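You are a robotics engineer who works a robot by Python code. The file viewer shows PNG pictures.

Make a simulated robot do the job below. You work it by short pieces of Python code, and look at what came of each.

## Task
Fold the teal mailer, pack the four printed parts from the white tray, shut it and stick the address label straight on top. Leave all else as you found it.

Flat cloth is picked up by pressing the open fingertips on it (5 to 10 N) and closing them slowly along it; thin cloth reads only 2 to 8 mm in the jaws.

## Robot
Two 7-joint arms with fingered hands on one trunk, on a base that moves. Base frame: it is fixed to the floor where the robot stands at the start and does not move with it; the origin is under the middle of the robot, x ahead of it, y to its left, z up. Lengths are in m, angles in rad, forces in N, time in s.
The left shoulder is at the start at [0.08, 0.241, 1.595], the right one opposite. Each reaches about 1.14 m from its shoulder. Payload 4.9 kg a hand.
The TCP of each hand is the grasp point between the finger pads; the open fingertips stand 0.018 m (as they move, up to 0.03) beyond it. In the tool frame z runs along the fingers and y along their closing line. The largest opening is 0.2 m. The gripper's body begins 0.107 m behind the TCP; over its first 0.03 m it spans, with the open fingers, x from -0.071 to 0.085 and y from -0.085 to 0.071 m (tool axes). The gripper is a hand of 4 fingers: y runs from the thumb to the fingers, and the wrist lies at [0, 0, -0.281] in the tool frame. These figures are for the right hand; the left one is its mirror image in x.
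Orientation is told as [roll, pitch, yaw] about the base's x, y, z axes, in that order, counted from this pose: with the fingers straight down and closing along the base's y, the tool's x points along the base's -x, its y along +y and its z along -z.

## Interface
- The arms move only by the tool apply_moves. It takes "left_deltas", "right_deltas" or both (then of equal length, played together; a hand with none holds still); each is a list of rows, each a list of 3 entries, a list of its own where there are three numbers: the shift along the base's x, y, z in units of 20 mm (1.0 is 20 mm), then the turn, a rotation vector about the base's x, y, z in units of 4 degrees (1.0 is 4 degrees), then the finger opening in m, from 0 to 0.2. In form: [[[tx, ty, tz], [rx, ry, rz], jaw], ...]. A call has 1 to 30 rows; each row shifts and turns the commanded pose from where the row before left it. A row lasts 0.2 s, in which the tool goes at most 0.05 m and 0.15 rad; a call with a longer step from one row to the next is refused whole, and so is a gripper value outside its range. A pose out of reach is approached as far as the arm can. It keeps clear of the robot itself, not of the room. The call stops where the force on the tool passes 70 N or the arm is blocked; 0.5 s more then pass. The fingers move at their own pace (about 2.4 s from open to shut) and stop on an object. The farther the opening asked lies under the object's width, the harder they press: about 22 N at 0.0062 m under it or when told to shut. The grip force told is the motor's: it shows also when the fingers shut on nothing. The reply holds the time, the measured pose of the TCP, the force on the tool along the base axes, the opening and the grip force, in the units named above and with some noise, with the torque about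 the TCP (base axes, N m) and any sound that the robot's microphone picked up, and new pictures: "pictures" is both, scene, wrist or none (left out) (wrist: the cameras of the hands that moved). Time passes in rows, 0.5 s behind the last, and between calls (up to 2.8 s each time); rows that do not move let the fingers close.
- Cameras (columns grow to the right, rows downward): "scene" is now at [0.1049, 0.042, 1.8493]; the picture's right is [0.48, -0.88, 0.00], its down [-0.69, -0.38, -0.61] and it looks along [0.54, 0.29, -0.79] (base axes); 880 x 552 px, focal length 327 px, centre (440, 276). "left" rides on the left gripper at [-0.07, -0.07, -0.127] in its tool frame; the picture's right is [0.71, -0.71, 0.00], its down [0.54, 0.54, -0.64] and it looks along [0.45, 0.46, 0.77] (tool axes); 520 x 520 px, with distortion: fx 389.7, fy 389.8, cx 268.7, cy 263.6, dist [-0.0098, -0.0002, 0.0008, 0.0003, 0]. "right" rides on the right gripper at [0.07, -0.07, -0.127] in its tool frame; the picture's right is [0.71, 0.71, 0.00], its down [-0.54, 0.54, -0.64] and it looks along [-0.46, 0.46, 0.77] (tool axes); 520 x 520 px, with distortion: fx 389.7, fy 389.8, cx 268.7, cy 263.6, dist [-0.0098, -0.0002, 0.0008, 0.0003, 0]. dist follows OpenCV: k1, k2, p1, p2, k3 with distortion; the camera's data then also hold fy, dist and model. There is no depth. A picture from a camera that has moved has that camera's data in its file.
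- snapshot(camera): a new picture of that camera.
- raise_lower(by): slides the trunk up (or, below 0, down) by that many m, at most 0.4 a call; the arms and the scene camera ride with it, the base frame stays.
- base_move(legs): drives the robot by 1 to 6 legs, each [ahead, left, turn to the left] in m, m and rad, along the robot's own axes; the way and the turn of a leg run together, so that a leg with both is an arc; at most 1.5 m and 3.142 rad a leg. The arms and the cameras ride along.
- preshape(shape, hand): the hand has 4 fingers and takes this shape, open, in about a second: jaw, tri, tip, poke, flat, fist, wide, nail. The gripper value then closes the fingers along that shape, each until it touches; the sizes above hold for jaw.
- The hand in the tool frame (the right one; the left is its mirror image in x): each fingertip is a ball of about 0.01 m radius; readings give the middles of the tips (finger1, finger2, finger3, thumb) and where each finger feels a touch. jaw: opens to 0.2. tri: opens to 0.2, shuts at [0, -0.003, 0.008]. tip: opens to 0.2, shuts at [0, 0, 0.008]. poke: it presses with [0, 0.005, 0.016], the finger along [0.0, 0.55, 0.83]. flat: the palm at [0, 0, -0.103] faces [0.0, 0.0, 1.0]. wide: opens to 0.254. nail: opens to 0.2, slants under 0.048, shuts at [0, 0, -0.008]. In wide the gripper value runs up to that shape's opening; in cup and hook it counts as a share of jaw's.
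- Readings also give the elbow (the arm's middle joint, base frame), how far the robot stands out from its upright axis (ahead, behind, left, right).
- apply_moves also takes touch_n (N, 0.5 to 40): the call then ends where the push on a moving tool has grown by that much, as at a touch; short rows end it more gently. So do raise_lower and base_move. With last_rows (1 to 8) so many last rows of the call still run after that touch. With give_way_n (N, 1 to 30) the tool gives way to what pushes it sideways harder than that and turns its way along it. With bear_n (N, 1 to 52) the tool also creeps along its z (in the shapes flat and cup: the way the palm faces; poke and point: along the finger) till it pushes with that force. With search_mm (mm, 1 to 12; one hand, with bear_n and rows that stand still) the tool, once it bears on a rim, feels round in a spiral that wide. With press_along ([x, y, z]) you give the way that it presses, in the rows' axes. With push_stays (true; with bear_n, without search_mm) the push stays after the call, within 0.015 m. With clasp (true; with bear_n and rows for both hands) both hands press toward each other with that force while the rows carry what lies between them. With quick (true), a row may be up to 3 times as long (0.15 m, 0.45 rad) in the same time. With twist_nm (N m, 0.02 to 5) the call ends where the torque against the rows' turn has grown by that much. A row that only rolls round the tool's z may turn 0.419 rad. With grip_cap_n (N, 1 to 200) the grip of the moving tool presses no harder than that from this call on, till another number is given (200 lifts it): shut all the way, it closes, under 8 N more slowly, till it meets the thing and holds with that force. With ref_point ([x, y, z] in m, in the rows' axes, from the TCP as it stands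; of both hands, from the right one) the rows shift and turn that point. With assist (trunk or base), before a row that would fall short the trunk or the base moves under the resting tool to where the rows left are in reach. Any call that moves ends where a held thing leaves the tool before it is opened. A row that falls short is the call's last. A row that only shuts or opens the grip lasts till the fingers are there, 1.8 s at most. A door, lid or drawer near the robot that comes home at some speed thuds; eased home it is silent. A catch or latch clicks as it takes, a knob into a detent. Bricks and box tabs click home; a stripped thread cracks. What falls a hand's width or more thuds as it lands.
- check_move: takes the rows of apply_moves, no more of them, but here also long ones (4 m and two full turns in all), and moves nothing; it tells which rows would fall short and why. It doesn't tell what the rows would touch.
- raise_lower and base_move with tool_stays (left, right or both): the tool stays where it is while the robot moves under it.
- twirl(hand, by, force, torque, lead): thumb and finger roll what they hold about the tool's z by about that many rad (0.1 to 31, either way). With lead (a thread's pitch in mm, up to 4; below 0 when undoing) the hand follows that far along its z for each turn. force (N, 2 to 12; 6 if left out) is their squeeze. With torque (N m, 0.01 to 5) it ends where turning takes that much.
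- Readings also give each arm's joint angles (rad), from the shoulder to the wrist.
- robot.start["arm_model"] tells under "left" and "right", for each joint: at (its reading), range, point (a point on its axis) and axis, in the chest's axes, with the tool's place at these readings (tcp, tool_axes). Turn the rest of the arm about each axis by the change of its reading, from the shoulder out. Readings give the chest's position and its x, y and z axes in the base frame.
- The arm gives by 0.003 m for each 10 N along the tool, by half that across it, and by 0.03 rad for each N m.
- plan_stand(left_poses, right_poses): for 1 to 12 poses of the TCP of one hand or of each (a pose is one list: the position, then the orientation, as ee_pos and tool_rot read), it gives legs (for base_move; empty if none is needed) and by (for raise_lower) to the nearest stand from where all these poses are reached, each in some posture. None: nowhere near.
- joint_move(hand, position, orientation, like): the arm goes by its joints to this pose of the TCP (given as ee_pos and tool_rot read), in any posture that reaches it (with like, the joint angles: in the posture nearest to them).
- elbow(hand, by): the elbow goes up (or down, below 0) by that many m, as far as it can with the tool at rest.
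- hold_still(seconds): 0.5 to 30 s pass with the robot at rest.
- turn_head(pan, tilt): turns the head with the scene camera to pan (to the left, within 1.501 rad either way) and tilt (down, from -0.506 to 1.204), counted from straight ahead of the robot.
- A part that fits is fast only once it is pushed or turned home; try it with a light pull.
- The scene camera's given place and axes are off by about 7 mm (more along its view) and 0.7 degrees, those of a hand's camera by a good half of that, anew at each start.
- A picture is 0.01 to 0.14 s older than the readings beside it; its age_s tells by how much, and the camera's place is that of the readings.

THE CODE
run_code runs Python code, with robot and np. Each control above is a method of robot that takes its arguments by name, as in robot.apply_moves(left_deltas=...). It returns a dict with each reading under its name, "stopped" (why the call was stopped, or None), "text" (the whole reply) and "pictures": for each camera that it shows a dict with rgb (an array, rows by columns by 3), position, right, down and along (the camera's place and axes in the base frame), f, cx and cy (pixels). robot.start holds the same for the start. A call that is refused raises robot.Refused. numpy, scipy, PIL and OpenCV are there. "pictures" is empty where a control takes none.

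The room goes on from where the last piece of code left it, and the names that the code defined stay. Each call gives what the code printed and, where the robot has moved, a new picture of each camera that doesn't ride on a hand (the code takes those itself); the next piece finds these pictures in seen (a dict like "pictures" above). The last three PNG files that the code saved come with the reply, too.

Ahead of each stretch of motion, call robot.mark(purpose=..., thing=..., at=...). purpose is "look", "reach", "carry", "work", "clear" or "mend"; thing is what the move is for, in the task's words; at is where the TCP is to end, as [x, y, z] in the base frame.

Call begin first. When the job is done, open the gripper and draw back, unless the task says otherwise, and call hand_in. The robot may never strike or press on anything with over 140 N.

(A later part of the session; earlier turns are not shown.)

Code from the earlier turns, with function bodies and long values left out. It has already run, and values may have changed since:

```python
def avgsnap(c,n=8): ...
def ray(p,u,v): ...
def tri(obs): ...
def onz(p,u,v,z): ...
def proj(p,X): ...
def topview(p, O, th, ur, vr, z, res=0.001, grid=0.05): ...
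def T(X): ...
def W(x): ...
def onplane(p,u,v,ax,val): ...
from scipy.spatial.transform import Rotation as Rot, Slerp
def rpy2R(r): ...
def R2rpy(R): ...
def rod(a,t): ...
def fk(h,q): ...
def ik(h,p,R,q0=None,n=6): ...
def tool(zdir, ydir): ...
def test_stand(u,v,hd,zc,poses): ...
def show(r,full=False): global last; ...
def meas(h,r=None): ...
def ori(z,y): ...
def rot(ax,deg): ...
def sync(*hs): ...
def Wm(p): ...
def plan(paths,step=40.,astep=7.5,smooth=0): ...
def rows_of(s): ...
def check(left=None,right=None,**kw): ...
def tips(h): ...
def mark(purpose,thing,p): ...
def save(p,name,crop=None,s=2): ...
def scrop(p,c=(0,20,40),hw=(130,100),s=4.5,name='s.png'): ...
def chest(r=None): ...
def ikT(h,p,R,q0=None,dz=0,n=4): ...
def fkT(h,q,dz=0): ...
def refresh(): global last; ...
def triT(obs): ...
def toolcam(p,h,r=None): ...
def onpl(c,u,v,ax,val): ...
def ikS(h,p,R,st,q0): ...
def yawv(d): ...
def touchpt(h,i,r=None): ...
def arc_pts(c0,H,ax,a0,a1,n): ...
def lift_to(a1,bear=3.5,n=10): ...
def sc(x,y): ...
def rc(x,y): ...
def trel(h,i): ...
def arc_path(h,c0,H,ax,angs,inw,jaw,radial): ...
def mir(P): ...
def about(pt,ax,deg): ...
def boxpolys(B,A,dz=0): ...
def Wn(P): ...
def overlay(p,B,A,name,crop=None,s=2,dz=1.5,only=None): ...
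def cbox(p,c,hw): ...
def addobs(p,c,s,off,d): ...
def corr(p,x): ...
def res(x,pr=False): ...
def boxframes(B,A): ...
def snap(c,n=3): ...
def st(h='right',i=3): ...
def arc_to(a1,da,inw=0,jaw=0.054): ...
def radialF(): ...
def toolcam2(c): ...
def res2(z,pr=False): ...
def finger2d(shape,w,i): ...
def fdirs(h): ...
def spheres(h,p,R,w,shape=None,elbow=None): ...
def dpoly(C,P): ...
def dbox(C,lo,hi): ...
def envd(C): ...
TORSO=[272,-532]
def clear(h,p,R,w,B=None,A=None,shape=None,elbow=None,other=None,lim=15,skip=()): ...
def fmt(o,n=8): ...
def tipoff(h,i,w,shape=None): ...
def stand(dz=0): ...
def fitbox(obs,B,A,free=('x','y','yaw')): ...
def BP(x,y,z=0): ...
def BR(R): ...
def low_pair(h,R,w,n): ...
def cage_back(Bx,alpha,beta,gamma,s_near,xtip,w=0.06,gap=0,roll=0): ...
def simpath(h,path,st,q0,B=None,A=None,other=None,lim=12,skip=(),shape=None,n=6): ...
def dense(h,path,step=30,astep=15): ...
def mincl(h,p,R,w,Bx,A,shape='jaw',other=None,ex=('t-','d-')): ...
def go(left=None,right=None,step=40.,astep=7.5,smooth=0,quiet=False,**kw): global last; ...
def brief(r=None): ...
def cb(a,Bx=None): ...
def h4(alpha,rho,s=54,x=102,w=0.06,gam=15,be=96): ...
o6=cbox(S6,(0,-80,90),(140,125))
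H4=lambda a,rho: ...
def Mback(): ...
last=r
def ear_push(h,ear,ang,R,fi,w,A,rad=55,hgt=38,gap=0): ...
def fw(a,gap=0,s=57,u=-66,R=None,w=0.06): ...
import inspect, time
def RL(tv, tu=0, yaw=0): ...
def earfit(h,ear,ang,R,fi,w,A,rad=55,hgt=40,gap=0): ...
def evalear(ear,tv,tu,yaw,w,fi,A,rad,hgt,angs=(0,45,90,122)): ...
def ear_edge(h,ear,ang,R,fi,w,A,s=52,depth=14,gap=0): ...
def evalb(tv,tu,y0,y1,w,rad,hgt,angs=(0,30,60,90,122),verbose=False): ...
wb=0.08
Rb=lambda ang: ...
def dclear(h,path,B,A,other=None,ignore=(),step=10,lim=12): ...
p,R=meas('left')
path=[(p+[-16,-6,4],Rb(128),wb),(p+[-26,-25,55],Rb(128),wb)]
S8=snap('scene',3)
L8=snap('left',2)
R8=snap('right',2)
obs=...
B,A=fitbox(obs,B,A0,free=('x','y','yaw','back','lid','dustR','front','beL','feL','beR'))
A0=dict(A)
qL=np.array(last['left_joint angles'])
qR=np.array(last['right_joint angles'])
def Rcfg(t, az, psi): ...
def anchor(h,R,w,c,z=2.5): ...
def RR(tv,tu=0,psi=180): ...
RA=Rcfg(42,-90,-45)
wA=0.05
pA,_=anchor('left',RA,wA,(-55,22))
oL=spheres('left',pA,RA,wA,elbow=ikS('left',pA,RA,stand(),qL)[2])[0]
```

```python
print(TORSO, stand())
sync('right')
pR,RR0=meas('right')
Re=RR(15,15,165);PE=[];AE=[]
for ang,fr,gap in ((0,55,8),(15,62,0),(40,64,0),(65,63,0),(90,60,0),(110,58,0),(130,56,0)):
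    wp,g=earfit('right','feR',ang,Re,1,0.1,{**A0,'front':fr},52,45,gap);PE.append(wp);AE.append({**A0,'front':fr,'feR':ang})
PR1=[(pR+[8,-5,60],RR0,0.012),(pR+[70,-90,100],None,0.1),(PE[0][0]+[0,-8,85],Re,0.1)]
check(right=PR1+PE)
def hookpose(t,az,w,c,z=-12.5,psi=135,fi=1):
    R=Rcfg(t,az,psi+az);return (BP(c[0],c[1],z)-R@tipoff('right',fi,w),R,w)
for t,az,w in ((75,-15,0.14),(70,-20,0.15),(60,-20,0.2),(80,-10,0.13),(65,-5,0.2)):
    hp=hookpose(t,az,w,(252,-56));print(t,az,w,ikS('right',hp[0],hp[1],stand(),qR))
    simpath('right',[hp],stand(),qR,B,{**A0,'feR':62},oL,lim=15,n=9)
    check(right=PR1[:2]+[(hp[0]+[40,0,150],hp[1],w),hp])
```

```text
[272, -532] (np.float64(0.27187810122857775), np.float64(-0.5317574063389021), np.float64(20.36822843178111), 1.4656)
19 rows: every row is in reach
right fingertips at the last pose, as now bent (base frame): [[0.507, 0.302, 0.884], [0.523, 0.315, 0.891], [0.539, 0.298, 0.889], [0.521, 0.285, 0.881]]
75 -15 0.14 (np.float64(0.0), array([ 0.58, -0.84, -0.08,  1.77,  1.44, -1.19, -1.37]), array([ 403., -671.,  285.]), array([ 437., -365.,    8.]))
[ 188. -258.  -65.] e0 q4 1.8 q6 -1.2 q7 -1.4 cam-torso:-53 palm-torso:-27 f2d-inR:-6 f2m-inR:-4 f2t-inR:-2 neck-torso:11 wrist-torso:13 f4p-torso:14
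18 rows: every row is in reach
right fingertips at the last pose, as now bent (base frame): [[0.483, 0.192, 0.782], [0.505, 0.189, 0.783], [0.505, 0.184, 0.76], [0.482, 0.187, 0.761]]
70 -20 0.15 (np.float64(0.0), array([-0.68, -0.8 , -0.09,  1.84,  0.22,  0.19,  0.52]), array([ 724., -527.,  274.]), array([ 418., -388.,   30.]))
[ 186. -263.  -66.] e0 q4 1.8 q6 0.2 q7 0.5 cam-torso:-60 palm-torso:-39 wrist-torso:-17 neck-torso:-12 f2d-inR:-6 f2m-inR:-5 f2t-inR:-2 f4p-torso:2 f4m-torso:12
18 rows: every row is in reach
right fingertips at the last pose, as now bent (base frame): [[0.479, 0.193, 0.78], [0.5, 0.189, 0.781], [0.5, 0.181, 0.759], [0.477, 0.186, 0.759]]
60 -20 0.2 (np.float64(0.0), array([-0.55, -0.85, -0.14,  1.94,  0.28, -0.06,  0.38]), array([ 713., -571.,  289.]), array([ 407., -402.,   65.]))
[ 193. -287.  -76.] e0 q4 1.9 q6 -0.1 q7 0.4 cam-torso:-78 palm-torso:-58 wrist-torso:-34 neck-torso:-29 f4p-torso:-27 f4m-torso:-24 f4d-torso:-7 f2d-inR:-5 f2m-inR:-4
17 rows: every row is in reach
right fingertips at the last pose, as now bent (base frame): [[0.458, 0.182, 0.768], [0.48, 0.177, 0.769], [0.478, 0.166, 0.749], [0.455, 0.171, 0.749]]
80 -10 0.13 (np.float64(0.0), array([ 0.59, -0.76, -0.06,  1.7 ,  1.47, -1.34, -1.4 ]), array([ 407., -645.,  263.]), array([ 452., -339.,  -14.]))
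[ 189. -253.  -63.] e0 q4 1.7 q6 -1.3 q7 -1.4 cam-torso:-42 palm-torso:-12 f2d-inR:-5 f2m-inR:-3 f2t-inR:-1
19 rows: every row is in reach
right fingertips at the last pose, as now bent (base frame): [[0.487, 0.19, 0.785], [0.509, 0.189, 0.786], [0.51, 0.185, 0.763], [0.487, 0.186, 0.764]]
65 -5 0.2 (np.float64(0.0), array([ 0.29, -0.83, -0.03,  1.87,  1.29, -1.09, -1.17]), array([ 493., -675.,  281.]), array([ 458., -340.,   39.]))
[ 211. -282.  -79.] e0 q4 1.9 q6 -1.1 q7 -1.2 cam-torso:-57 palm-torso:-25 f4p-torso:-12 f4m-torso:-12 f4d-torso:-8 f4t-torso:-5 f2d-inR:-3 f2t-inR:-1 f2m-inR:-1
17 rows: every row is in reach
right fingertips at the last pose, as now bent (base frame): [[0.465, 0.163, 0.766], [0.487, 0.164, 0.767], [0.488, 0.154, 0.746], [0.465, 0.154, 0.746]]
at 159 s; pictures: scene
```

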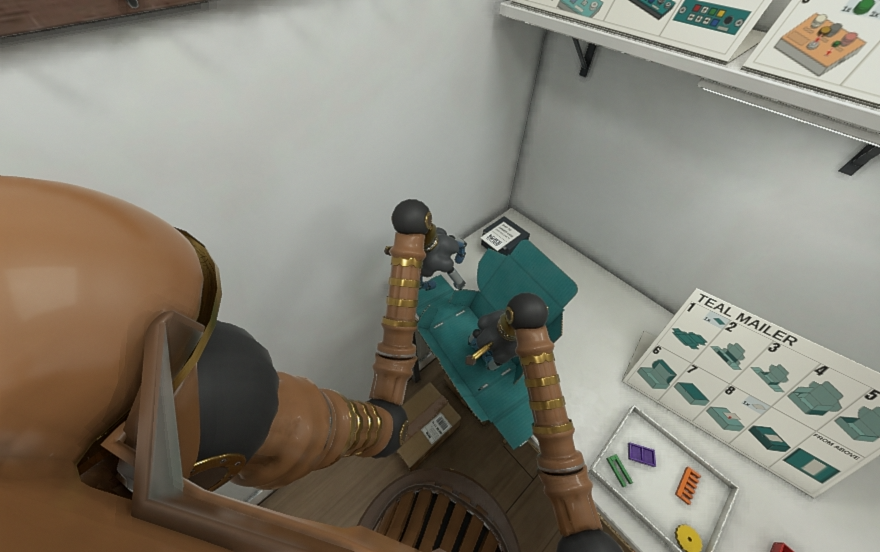

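```python
def dual(PL,PR,B,A,step=12,lim=14,ignore=(),dz={'left':0,'right':0}):
    seq=plan({'left':PL,'right':PR},step,5);out={}
    for i,(a,b) in enumerate(zip(seq['left'],seq['right'])):
        a=[a[0]+[0,0,dz['left']],a[1],a[2]];b=[b[0]+[0,0,dz['right']],b[1],b[2]]
        o=spheres('right',*b)[0]
        for h,x,oo in (('left',a,o),('right',b,None)):
            for k,v in clear(h,x[0],x[1],x[2],B,A,None,None,oo,lim=lim).items():
                if not any(t in k for t in ignore): k=h[0].upper()+k;out[k]=min(out.get(k,99),v)
    return out
TORSO=[272,-532]
_src=inspect.getsource(envd).replace('-170)','-115)');exec(_src)
pL,RL0=meas('left')
PR1=[(pR+[8,-5,65],RR0,0.012),(pR+[85,-100,115],Rot.from_matrix(Re).as_matrix(),0.1),(PE[0][0]+[0,-8,85],Re,0.1)]
PL1=[(pL+[15,-15,5],RL0,wA),(pA+[-25,-5,80],RA,wA),(pA+[0,0,6],RA,wA)]
c=dual(PL1,PR1,B,A0,ignore=('base','table'),dz={'left':0,'right':-10});print(fmt(c,12))
check(left=PL1,right=PR1)
```

```text
Rf3p-back:6 Rcam-torso:6 Rf3m-back:7 Lf1p-feL:10 Rwrist-torso:12 Rf3d-back:13
14 rows: every row is in reach
left fingertips at the last pose, as now bent (base frame): [[0.577, 0.542, 0.862], [0.585, 0.474, 0.861], [0.638, 0.481, 0.909], [0.629, 0.55, 0.909]]
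right fingertips at the last pose, as now bent (base frame): [[0.442, 0.215, 0.922], [0.458, 0.228, 0.929], [0.473, 0.211, 0.927], [0.456, 0.198, 0.919]]
at 159 s; pictures: scene
```

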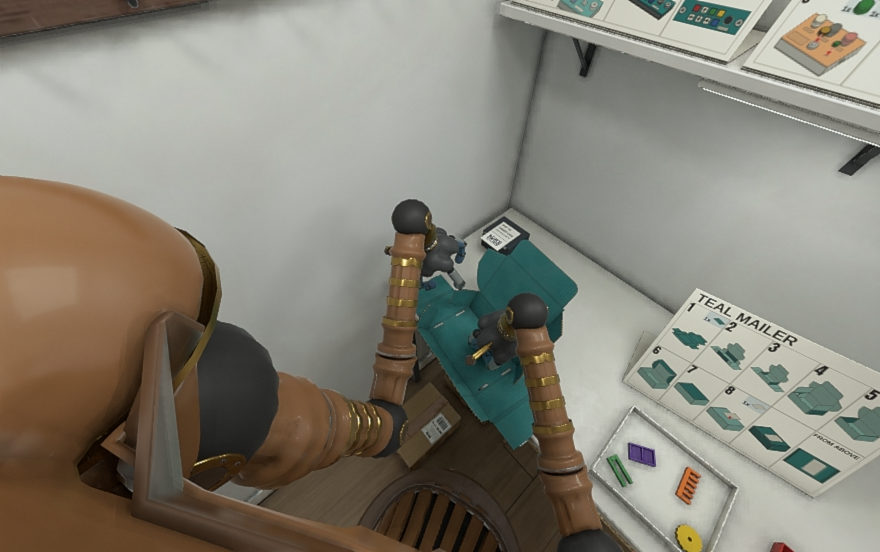

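```python
mark('reach','mailer floor (left hand holds it) and right front ear',PR1[-1][0])
r=go(left=PL1,right=PR1,step=35,smooth=1)
sync('right')
r=go(left=[(None,)]*5,bear_n=16,press_along=[0,0,-1],push_stays=True)
S9=snap('scene',3);L9=snap('left',2);R9=snap('right',2)
overlay(S9,B,A0,'s9o.png',o6,4);overlay(L9,B,A0,'l9o.png',None,2);overlay(R9,B,A0,'r9o.png',None,2)
```

```text
t=162.8 
 L p[-102.2  -62.    43.3] z[ 0.1   0.66 -0.74] F[-0.6  0.2 -1.2] w0.0500 g0.1 el[ -38. -648.  186.] 
 R p[ 146.9 -285.4   82.7] z[-0.22  0.28 -0.93] F[0.2 1.4 0.5] w0.0996 g0.0 el[ 580. -486.  196.] 
  ! right off cmd by [ -1.2  -0.2 -10.4] deg 0.8
t=164.3 
 L p[-101.9  -63.8   32.6] z[ 0.09  0.66 -0.74] F[-0.4 -2.4  9.8] w0.0497 g0.0 el[ -38. -651.  186.] touch [[-129.0, -72.0, 3.0], [-79.0, -81.0, 4.0], None, None]
 R p[ 147.7 -287.4   82.9] z[-0.22  0.28 -0.93] F[ 0.1  0.1 -0.1] w0.0996 g0.1 el[ 579. -483.  198.]
at 164 s; pictures: scene, s9o.png, l9o.png, r9o.png
```

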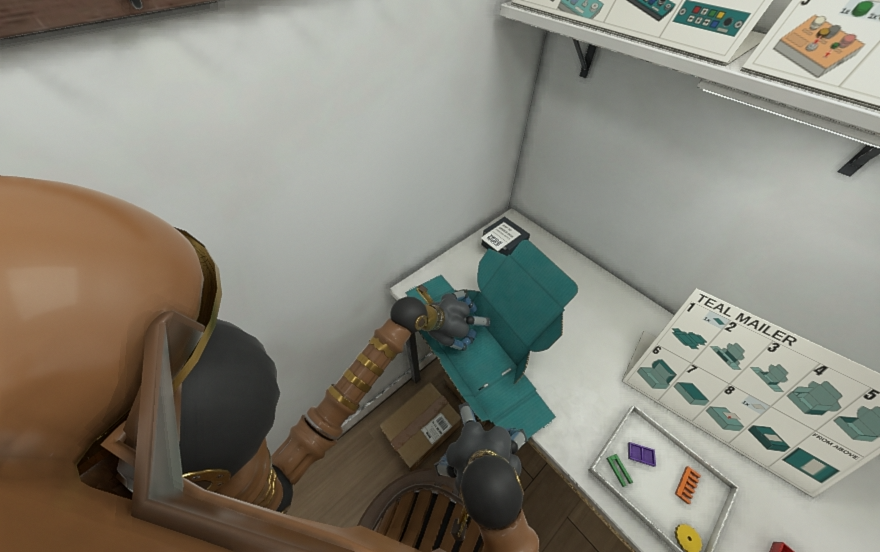

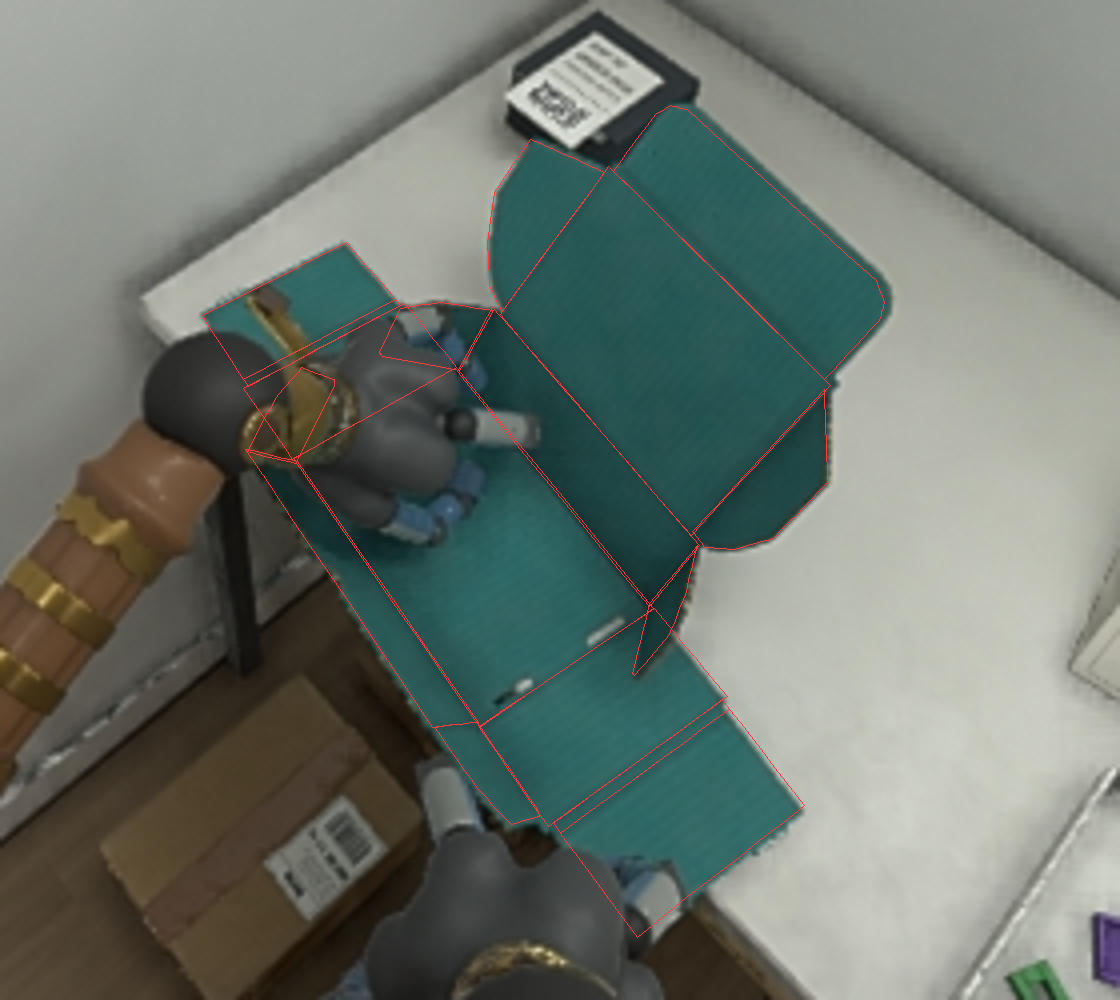

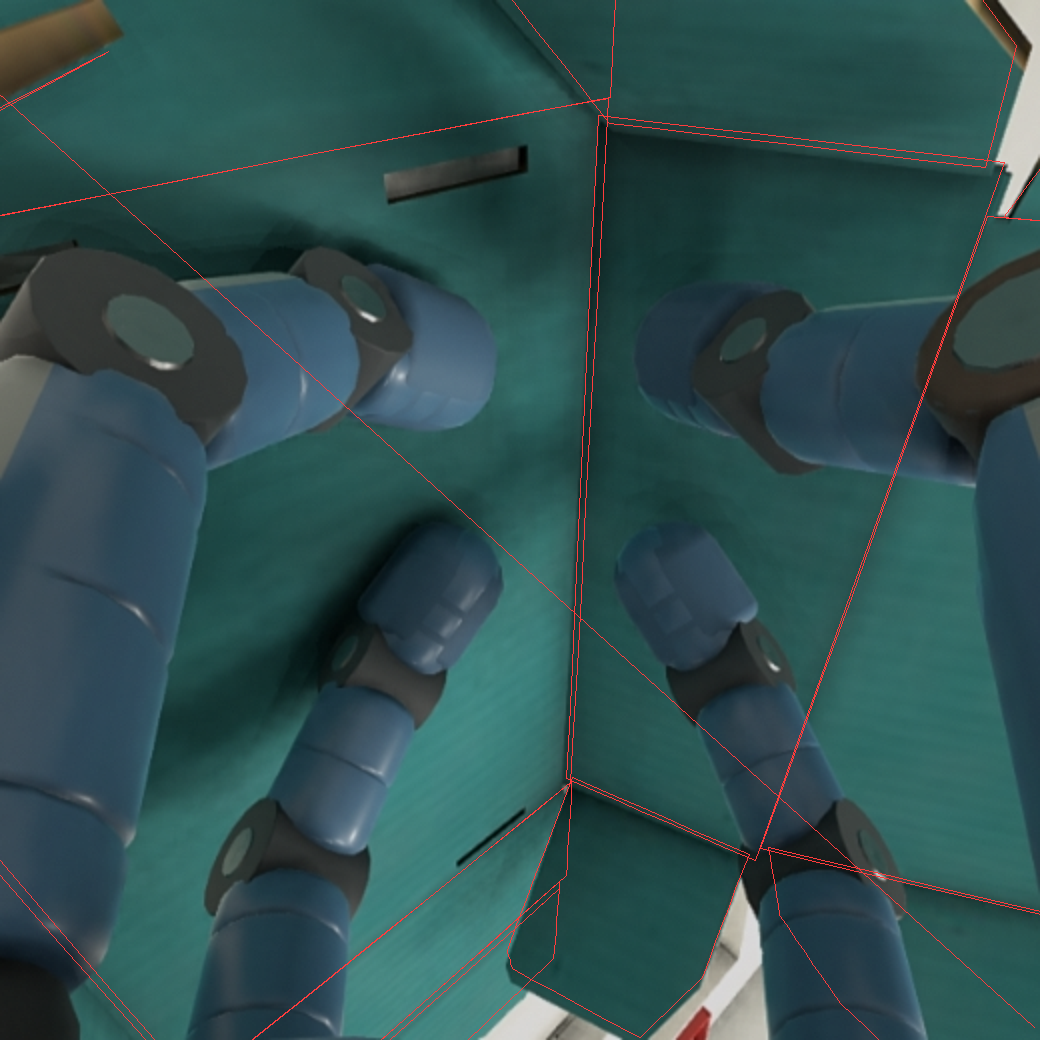

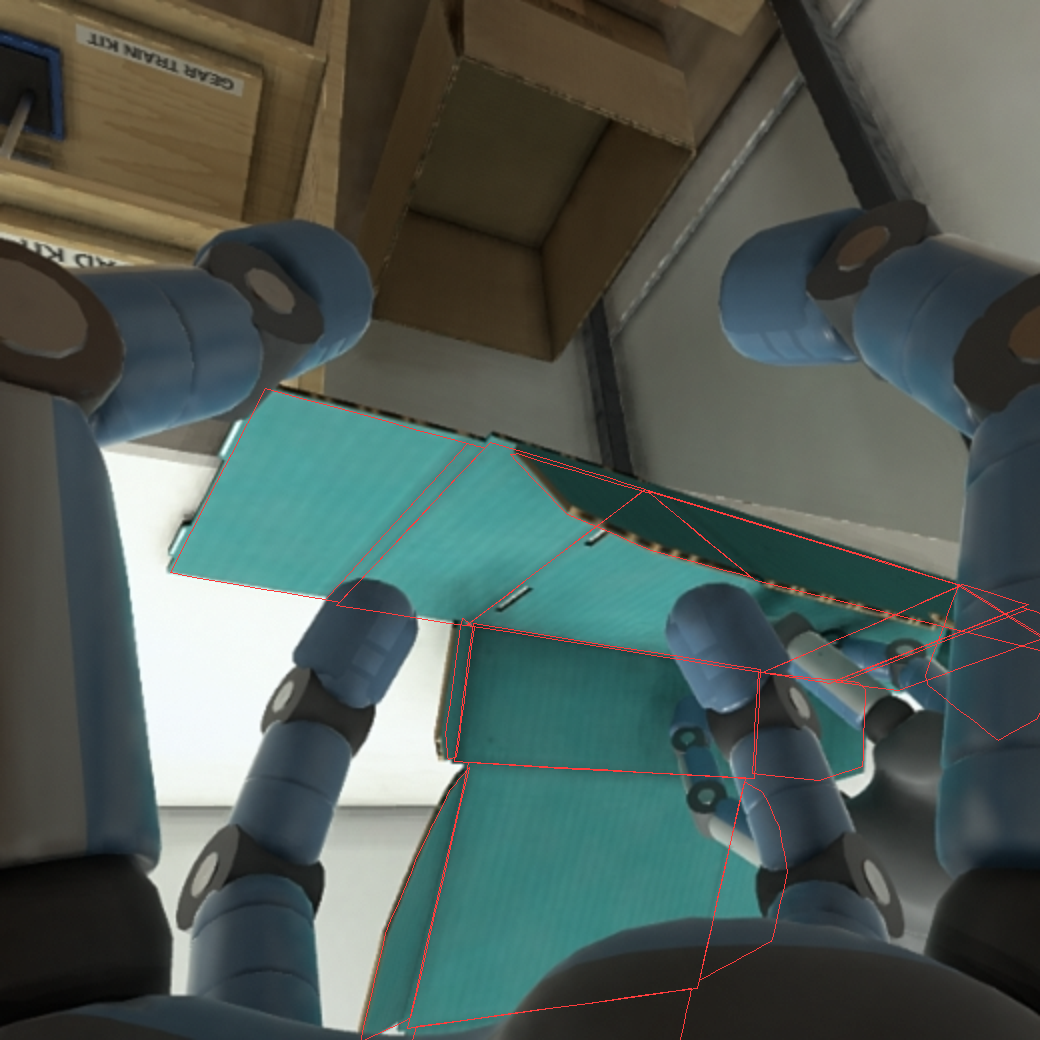

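```python
print(last.get('left_still pressing with'))
sync('right')
PE[0]=(PE[0][0]+[0,0,4],Re,0.1)
mark('work','right front ear of the mailer',PE[-1][0])
r=go(right=[PE[0]+(30,)]+PE[1:],step=14)
S9=snap('scene',3);R9=snap('right',2)
overlay(S9,B,AE[-1],'s9o.png',o6,4);overlay(R9,B,AE[-1],'r9o.png',None,2)
print(last.get('left_still pressing with'))
```

```text
16
t=168.0 
 L p[-101.   -61.9   35.1] z[ 0.1   0.67 -0.74] F[-0.2  2.7 15.2] w0.0501 g0.0 el[ -36. -647.  185.] touch [[-128.0, -73.0, 2.0], [-78.0, -82.0, 2.0], None, None]
 R p[  81.4 -198.4   53.9] z[-0.21  0.29 -0.93] F[ 0.6 -0.7  1.2] w0.1002 g0.0 el[ 504. -422.  173.] touch [None, [13.0, -176.0, 60.0], None, None]
16
at 168 s; pictures: scene, s9o.png, r9o.png
```

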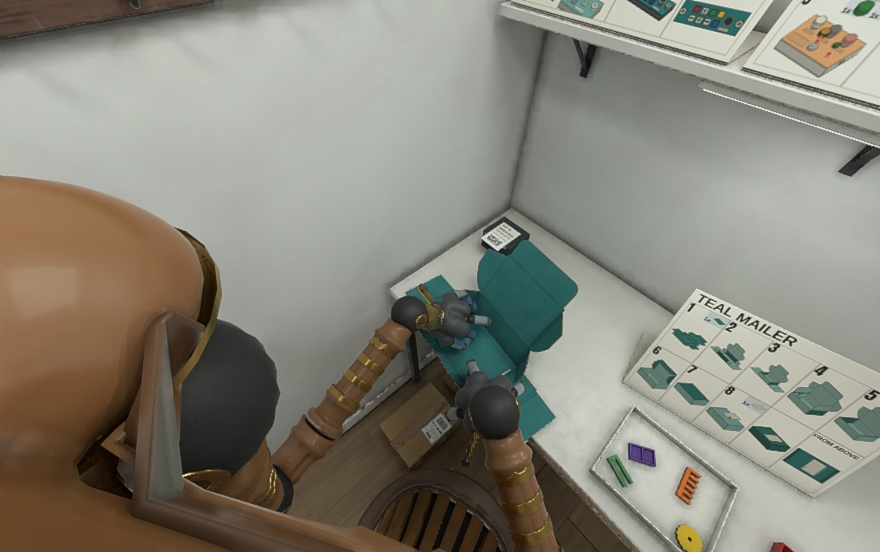

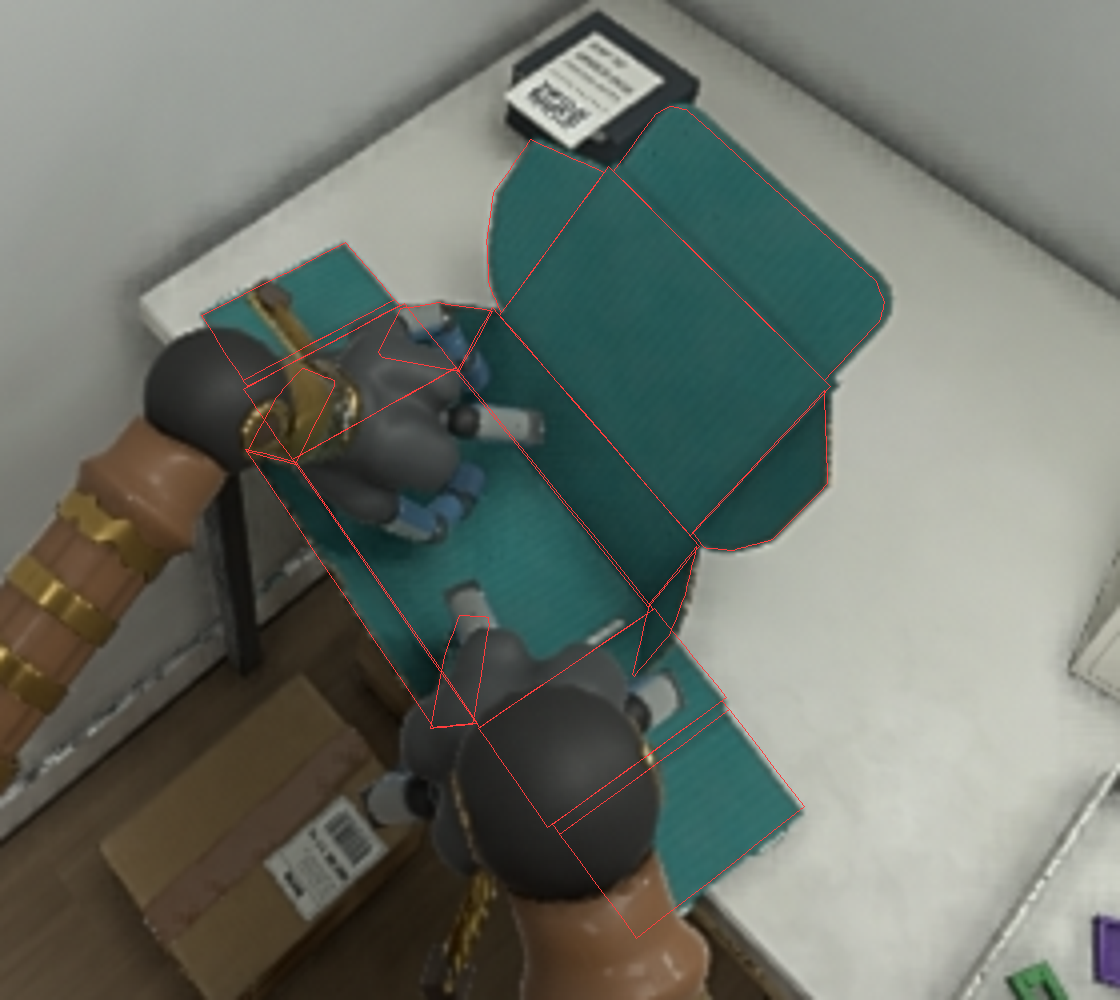

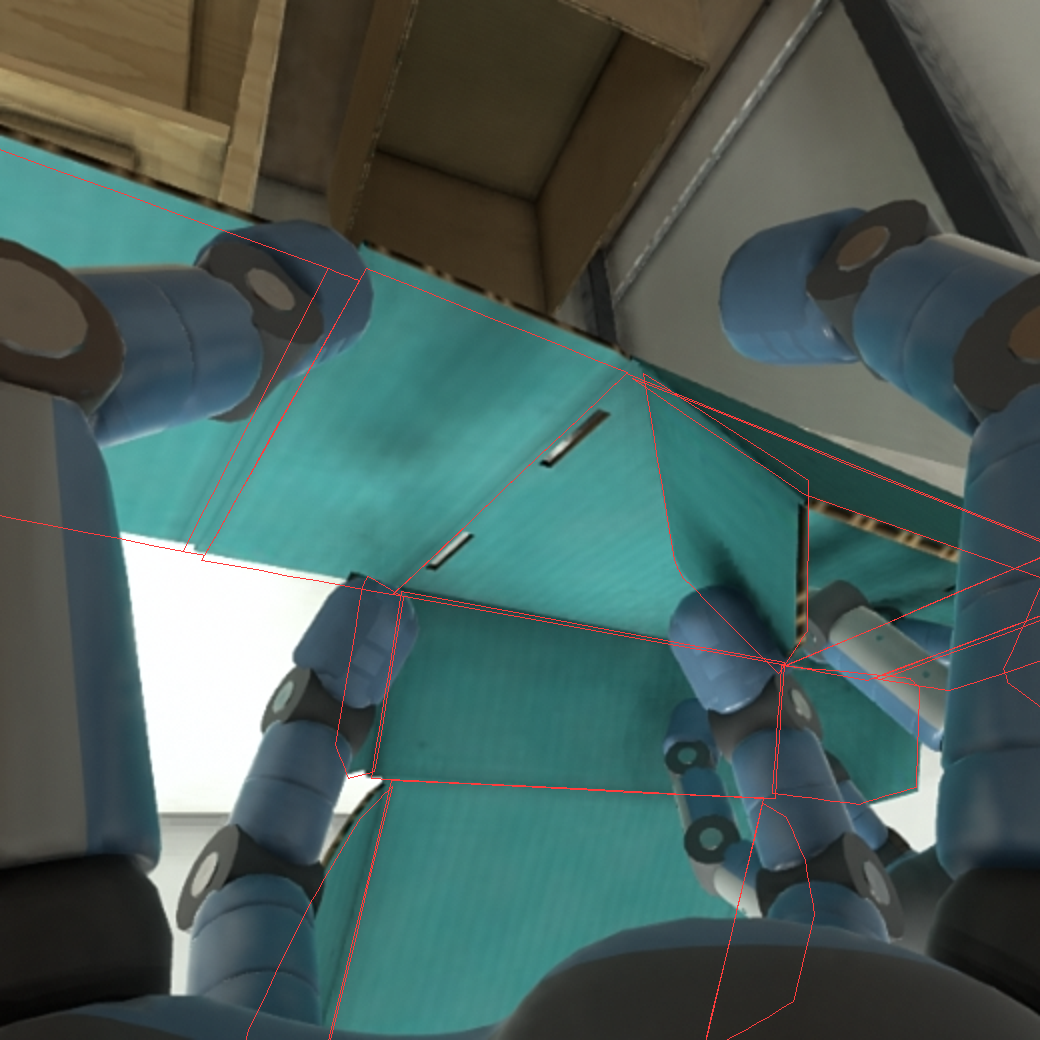

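```python
A0['feR']=65
def chain(O,P,Q,d):
    # returns point (x outward from side crease, z) at distance d on inner wall, and outer normal
    e=lambda a:np.array([np.cos(np.radians(a)),np.sin(np.radians(a))])
    X=np.array([0,1.0])+72*e(O)+7*e(O+P)+d*e(O+P+Q);return X,e(O+P+Q-90)
def rollpose(h,O,P,Q,d,v,t,az,w,gap=0,tv=0):
    s=1 if h=='right' else -1
    X,n=chain(O,P,Q,d);c=X+(12.5+gap)*n
    R=Rcfg(t,az,135+az) if s>0 else Rcfg(t,180-az,45-az)
    R=rot(BR(np.eye(3))[:,0],tv)@R
    return (BP(s*(115.5+c[0]),v,c[1])-R@tipoff(h,1,w),R,w),{'out'+'LR'[s>0]:O,'top'+'LR'[s>0]:P,'in'+'LR'[s>0]:Q}
def earsfor(O): return float(np.interp(O,[42,60,75,90,110],[60,70,79,90,115]))
pR,RR0=meas('right')
H0=rollpose('right',0,0,0,95,-58,80,-10,0.13,gap=10)[0];H1=rollpose('right',0,0,0,56,-56,80,-10,0.13,gap=9)[0]
PH=[(pR+[32,0,12],RR0,0.1),(pR+[110,-35,40],Rcfg(40,-20,135),0.13),(H0[0]+[15,-5,75],Rcfg(70,-12,123),0.13),H0,H1]
print(fmt(dclear('right',PH[1:],B,A0,oL,ignore=('feR',)),8))
spec=[(10,3,3,55,-56,80,-10,0.13),(25,8,8,55,-56,76,-10,0.12),(40,10,10,55,-56,70,-9,0.11),(55,10,10,55,-48,63,-7,0.10),(68,10,10,55,-12,60,-3,0.10),(80,11,11,55,28,60,0,0.10),(90,13,13,54,34,58,0,0.10),(92,24,24,52,34,48,0,0.10),(90,36,36,50,34,33,0,0.10)]
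PRo=[];ARo=[]
for i,s_ in enumerate(spec):
    wp,a=rollpose('right',*s_,tv=np.interp(i,[4,7],[0,8]));PRo.append(wp);e=earsfor(s_[0]);ARo.append({**A0,**a,'feR':max(e,65),'beR':e})
oL=spheres('left',*meas('left'),0.05,elbow=T(last['left_elbow'])*1000)[0]
q=simpath('right',PH+PRo,stand(),np.array(last['right_joint angles']),B,[A0]*5+ARo,oL,lim=12,n=7)
check(right=PH+PRo)
```

```text
f2m-inR:1 f2d-inR:2 f2t-inR:7 cam-torso:8
[ 113. -198.   66.] e0 q4 2.3 q6 -1.7 q7 -0.1 f2t-feR:6 f2d-feR:12
[ 191. -233.   94.] e0 q4 2.5 q6 -1.1 q7 0.1 
[ 241. -265.    3.] e0 q4 2.0 q6 -1.0 q7 -1.1 cam-torso:8
[ 226. -260.  -72.] e0 q4 1.7 q6 -1.2 q7 -1.4 cam-torso:12
[ 188. -253.  -71.] e0 q4 1.7 q6 -1.1 q7 -1.4 f2m-inR:1 f2d-inR:2 f2t-inR:7
[ 187. -253.  -33.] e0 q4 1.8 q6 -1.1 q7 -1.3 f2d-inR:-2 f2t-inR:-1 f2m-inR:-1
[ 178. -248.   16.] e0 q4 2.0 q6 -1.0 q7 -1.1 f2t-inR:-0 f2d-inR:2 f2m-inR:5
[ 160. -242.   54.] e0 q4 2.2 q6 -1.0 q7 -0.9 f2t-inR:-0 f2d-inR:4 f2m-inR:8
[ 140. -228.   82.] e0 q4 2.3 q6 -1.1 q7 -0.7 f2t-inR:0 f2d-inR:5 f2m-inR:10
[ 123. -187.   97.] e0 q4 2.3 q6 -1.2 q7 -0.5 f2t-inR:-0 f2d-inR:6 f2m-inR:12
[ 102. -141.  101.] e0 q4 2.3 q6 -1.3 q7 -0.5 f1t-inR:-1 f2t-inR:-0 f1d-inR:7 f2d-inR:8
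[  77. -130.   99.] e0 q4 2.2 q6 -1.2 q7 -0.4 f1t-inR:-3 f2t-inR:-0 f1d-inR:6 f2d-inR:10
[  59. -126.   91.] e0 q4 2.2 q6 -1.3 q7 -0.2 f1t-inR:-9 f2t-inR:0 f1d-inR:1 f4t-outR:9 f3t-outR:9 f1m-inR:10 f2d-inR:11
[  54. -127.   84.] e0 q4 2.2 q6 -1.5 q7 0.0 f1t-inR:-11 f1d-inR:-1 f2t-inR:0 f1m-inR:8 f4t-outR:11 f3t-outR:11 f2d-inR:11
30 rows: every row is in reach
right fingertips at the last pose, as now bent (base frame): [[0.536, 0.378, 0.944], [0.619, 0.391, 0.956], [0.634, 0.32, 0.91], [0.551, 0.309, 0.898]]
at 168 s; pictures: scene
```

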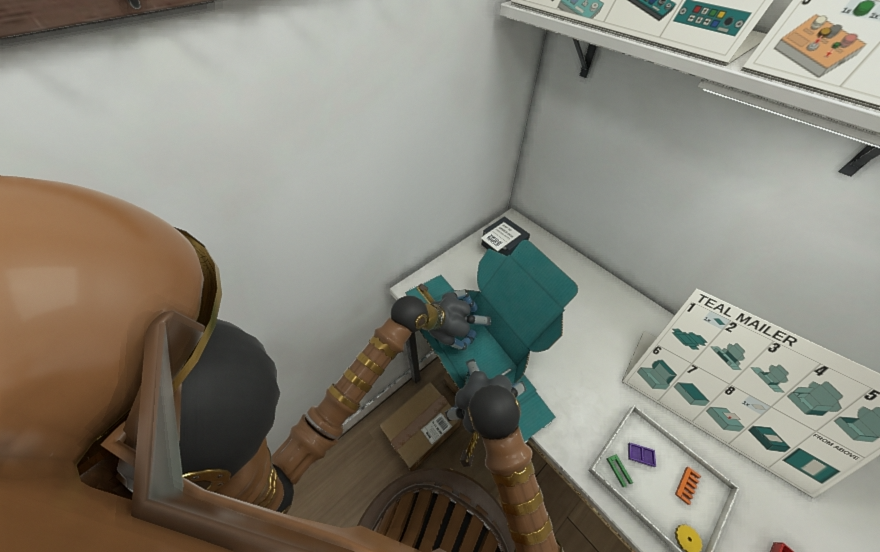

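```python
PH[1]=(pR+[110,-30,28],Rcfg(40,-20,135),0.13)
for d in (25,50,80):
    print(d);check(right=PH[:2]+[(x[0]+[0,-d,0],x[1],x[2]) for x in PH[2:]])
print(fmt(dclear('right',PH,B,A0,oL,ignore=('feR',)),8))
```

```text
25
15 rows: every row is in reach
right fingertips at the last pose, as now bent (base frame): [[0.435, 0.191, 0.818], [0.519, 0.189, 0.819], [0.518, 0.173, 0.735], [0.433, 0.177, 0.735]]
50
15 rows: every row is in reach
right fingertips at the last pose, as now bent (base frame): [[0.411, 0.184, 0.818], [0.495, 0.182, 0.819], [0.494, 0.166, 0.735], [0.409, 0.17, 0.735]]
80
15 rows: every row is in reach
right fingertips at the last pose, as now bent (base frame): [[0.382, 0.176, 0.818], [0.467, 0.174, 0.819], [0.466, 0.158, 0.735], [0.381, 0.162, 0.735]]
f2m-inR:1 f2d-inR:2 f2t-inR:7 cam-torso:8
at 168 s; pictures: scene
```

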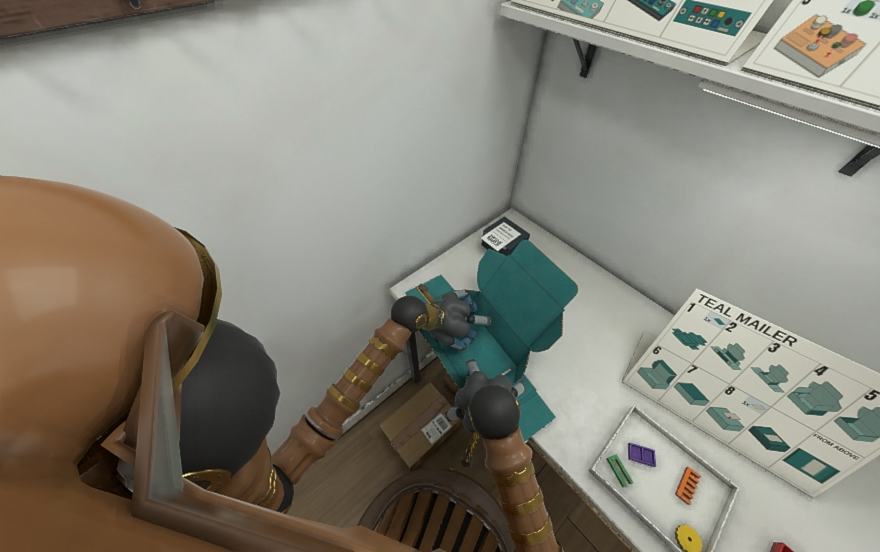

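```python
PH[-1]=(H1[0]+[0,0,-3],H1[1],H1[2]);PH[-2]=(H0[0]+[0,0,-3],H0[1],H0[2])
mark('reach','right side flap of the mailer',PH[-1][0])
r=go(right=PH,step=30,smooth=1)
S9=snap('scene',3);R9=snap('right',2)
o7=(380,250,660,500)
overlay(S9,B,A0,'s9o.png',o7,4);overlay(R9,B,A0,'r9o.png',None,2)
print(tips('right').round())
```

```text
t=173.1 
 L p[-99.5 -62.7  36.3] z[ 0.1   0.66 -0.74] F[-0.5  0.4 16.1] w0.0505 g0.1 el[ -36. -647.  185.] touch [[-128.0, -75.0, 4.0], [-76.0, -82.0, 3.0], None, None]
 R p[ 187.4 -251.9  -75.1] z[-0.93  0.32 -0.17] F[ 0.8 -0.   0.4] w0.1295 g0.1 el[ 747. -342.  267.] 
[[ 155. -296.  -25.]
 [ 188. -196.  -24.]
 [ 205. -202. -128.]
 [ 172. -302. -128.]]
at 173 s; pictures: scene, s9o.png, r9o.png
```

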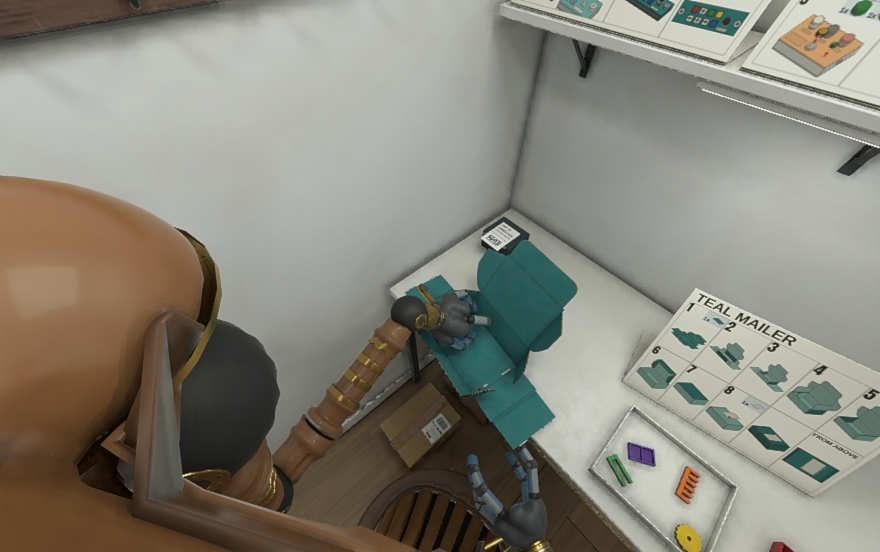

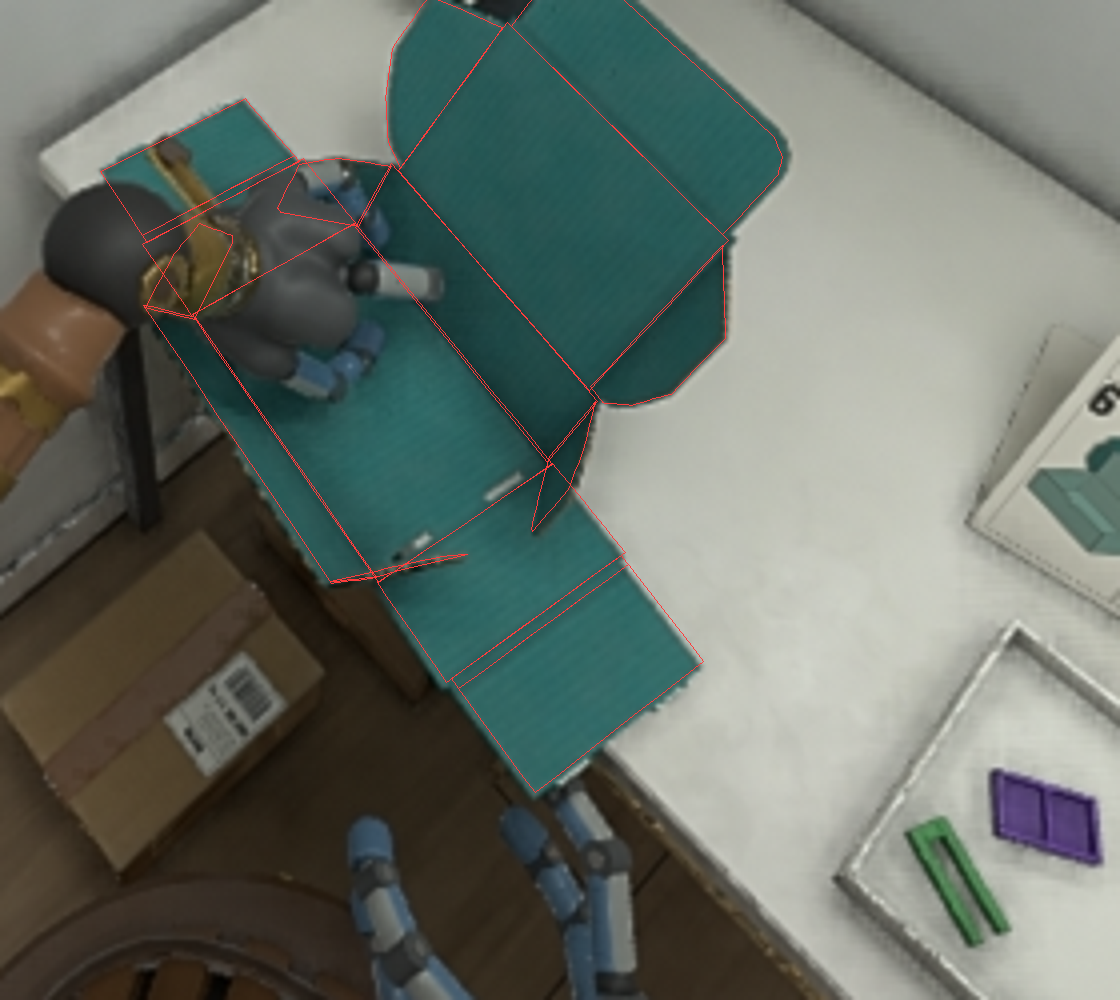

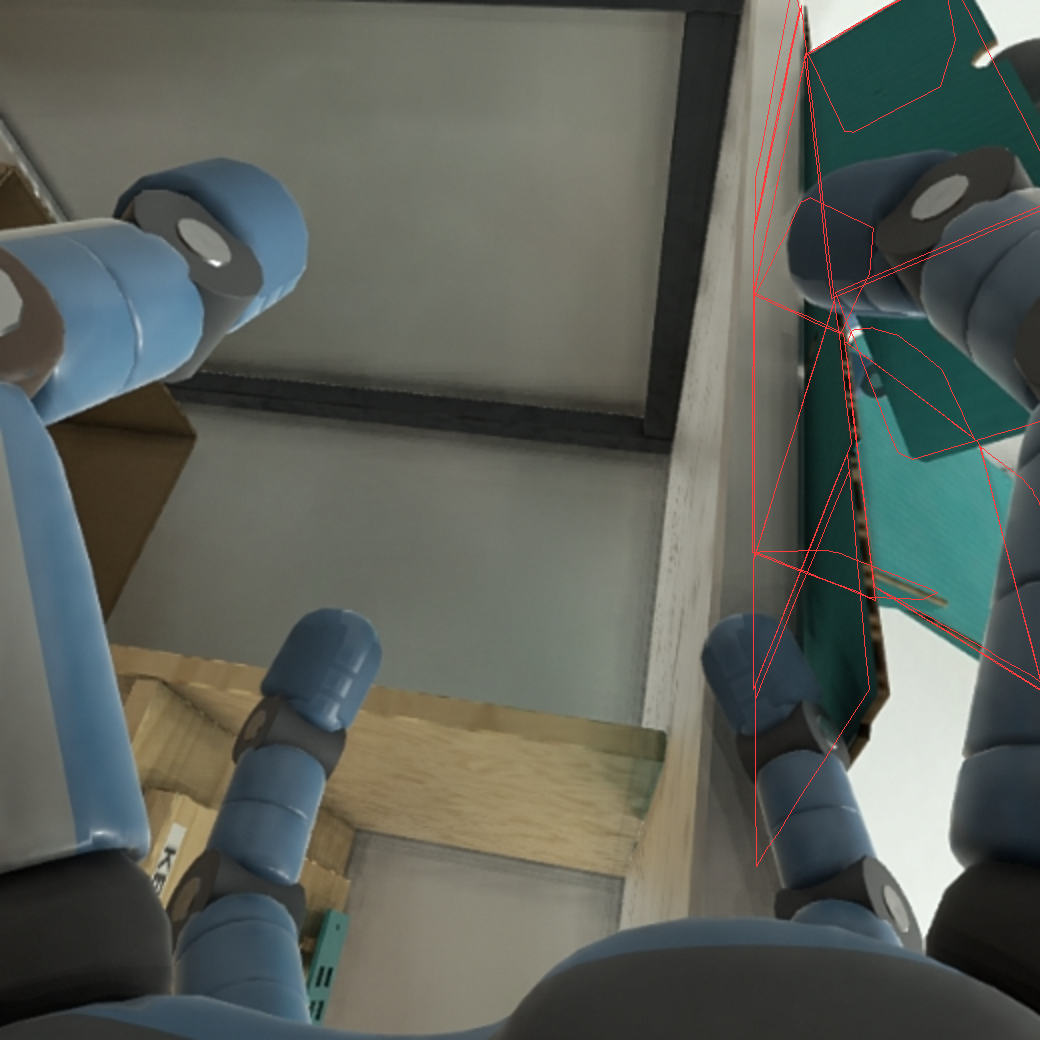

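```python
mark('work','right side flap of the mailer',PRo[6][0])
r=go(right=PRo[:6],step=22)
S9=snap('scene',3);R9=snap('right',2);L9=snap('left',2)
overlay(S9,B,ARo[5],'s9o.png',o7,4);overlay(R9,B,ARo[5],'r9o.png',None,2);overlay(L9,B,ARo[5],'l9o.png',None,2)
```

```text
t=176.7 
 L p[-100.4  -61.2   35.2] z[ 0.1   0.66 -0.74] F[ 1.   4.2 14.2] w0.0504 g0.0 el[ -36. -647.  185.] touch [[-126.0, -74.0, 2.0], [-77.0, -81.0, 3.0], None, None]
 R p[  99.2 -141.    98.5] z[-0.86  0.14 -0.5 ] F[ 0.2 -3.3  0. ] w0.1004 g0.2 el[ 668. -440.  219.] touch [[53.0, -179.0, 127.0], None, None, None]
at 177 s; pictures: scene, s9o.png, r9o.png, l9o.png
```

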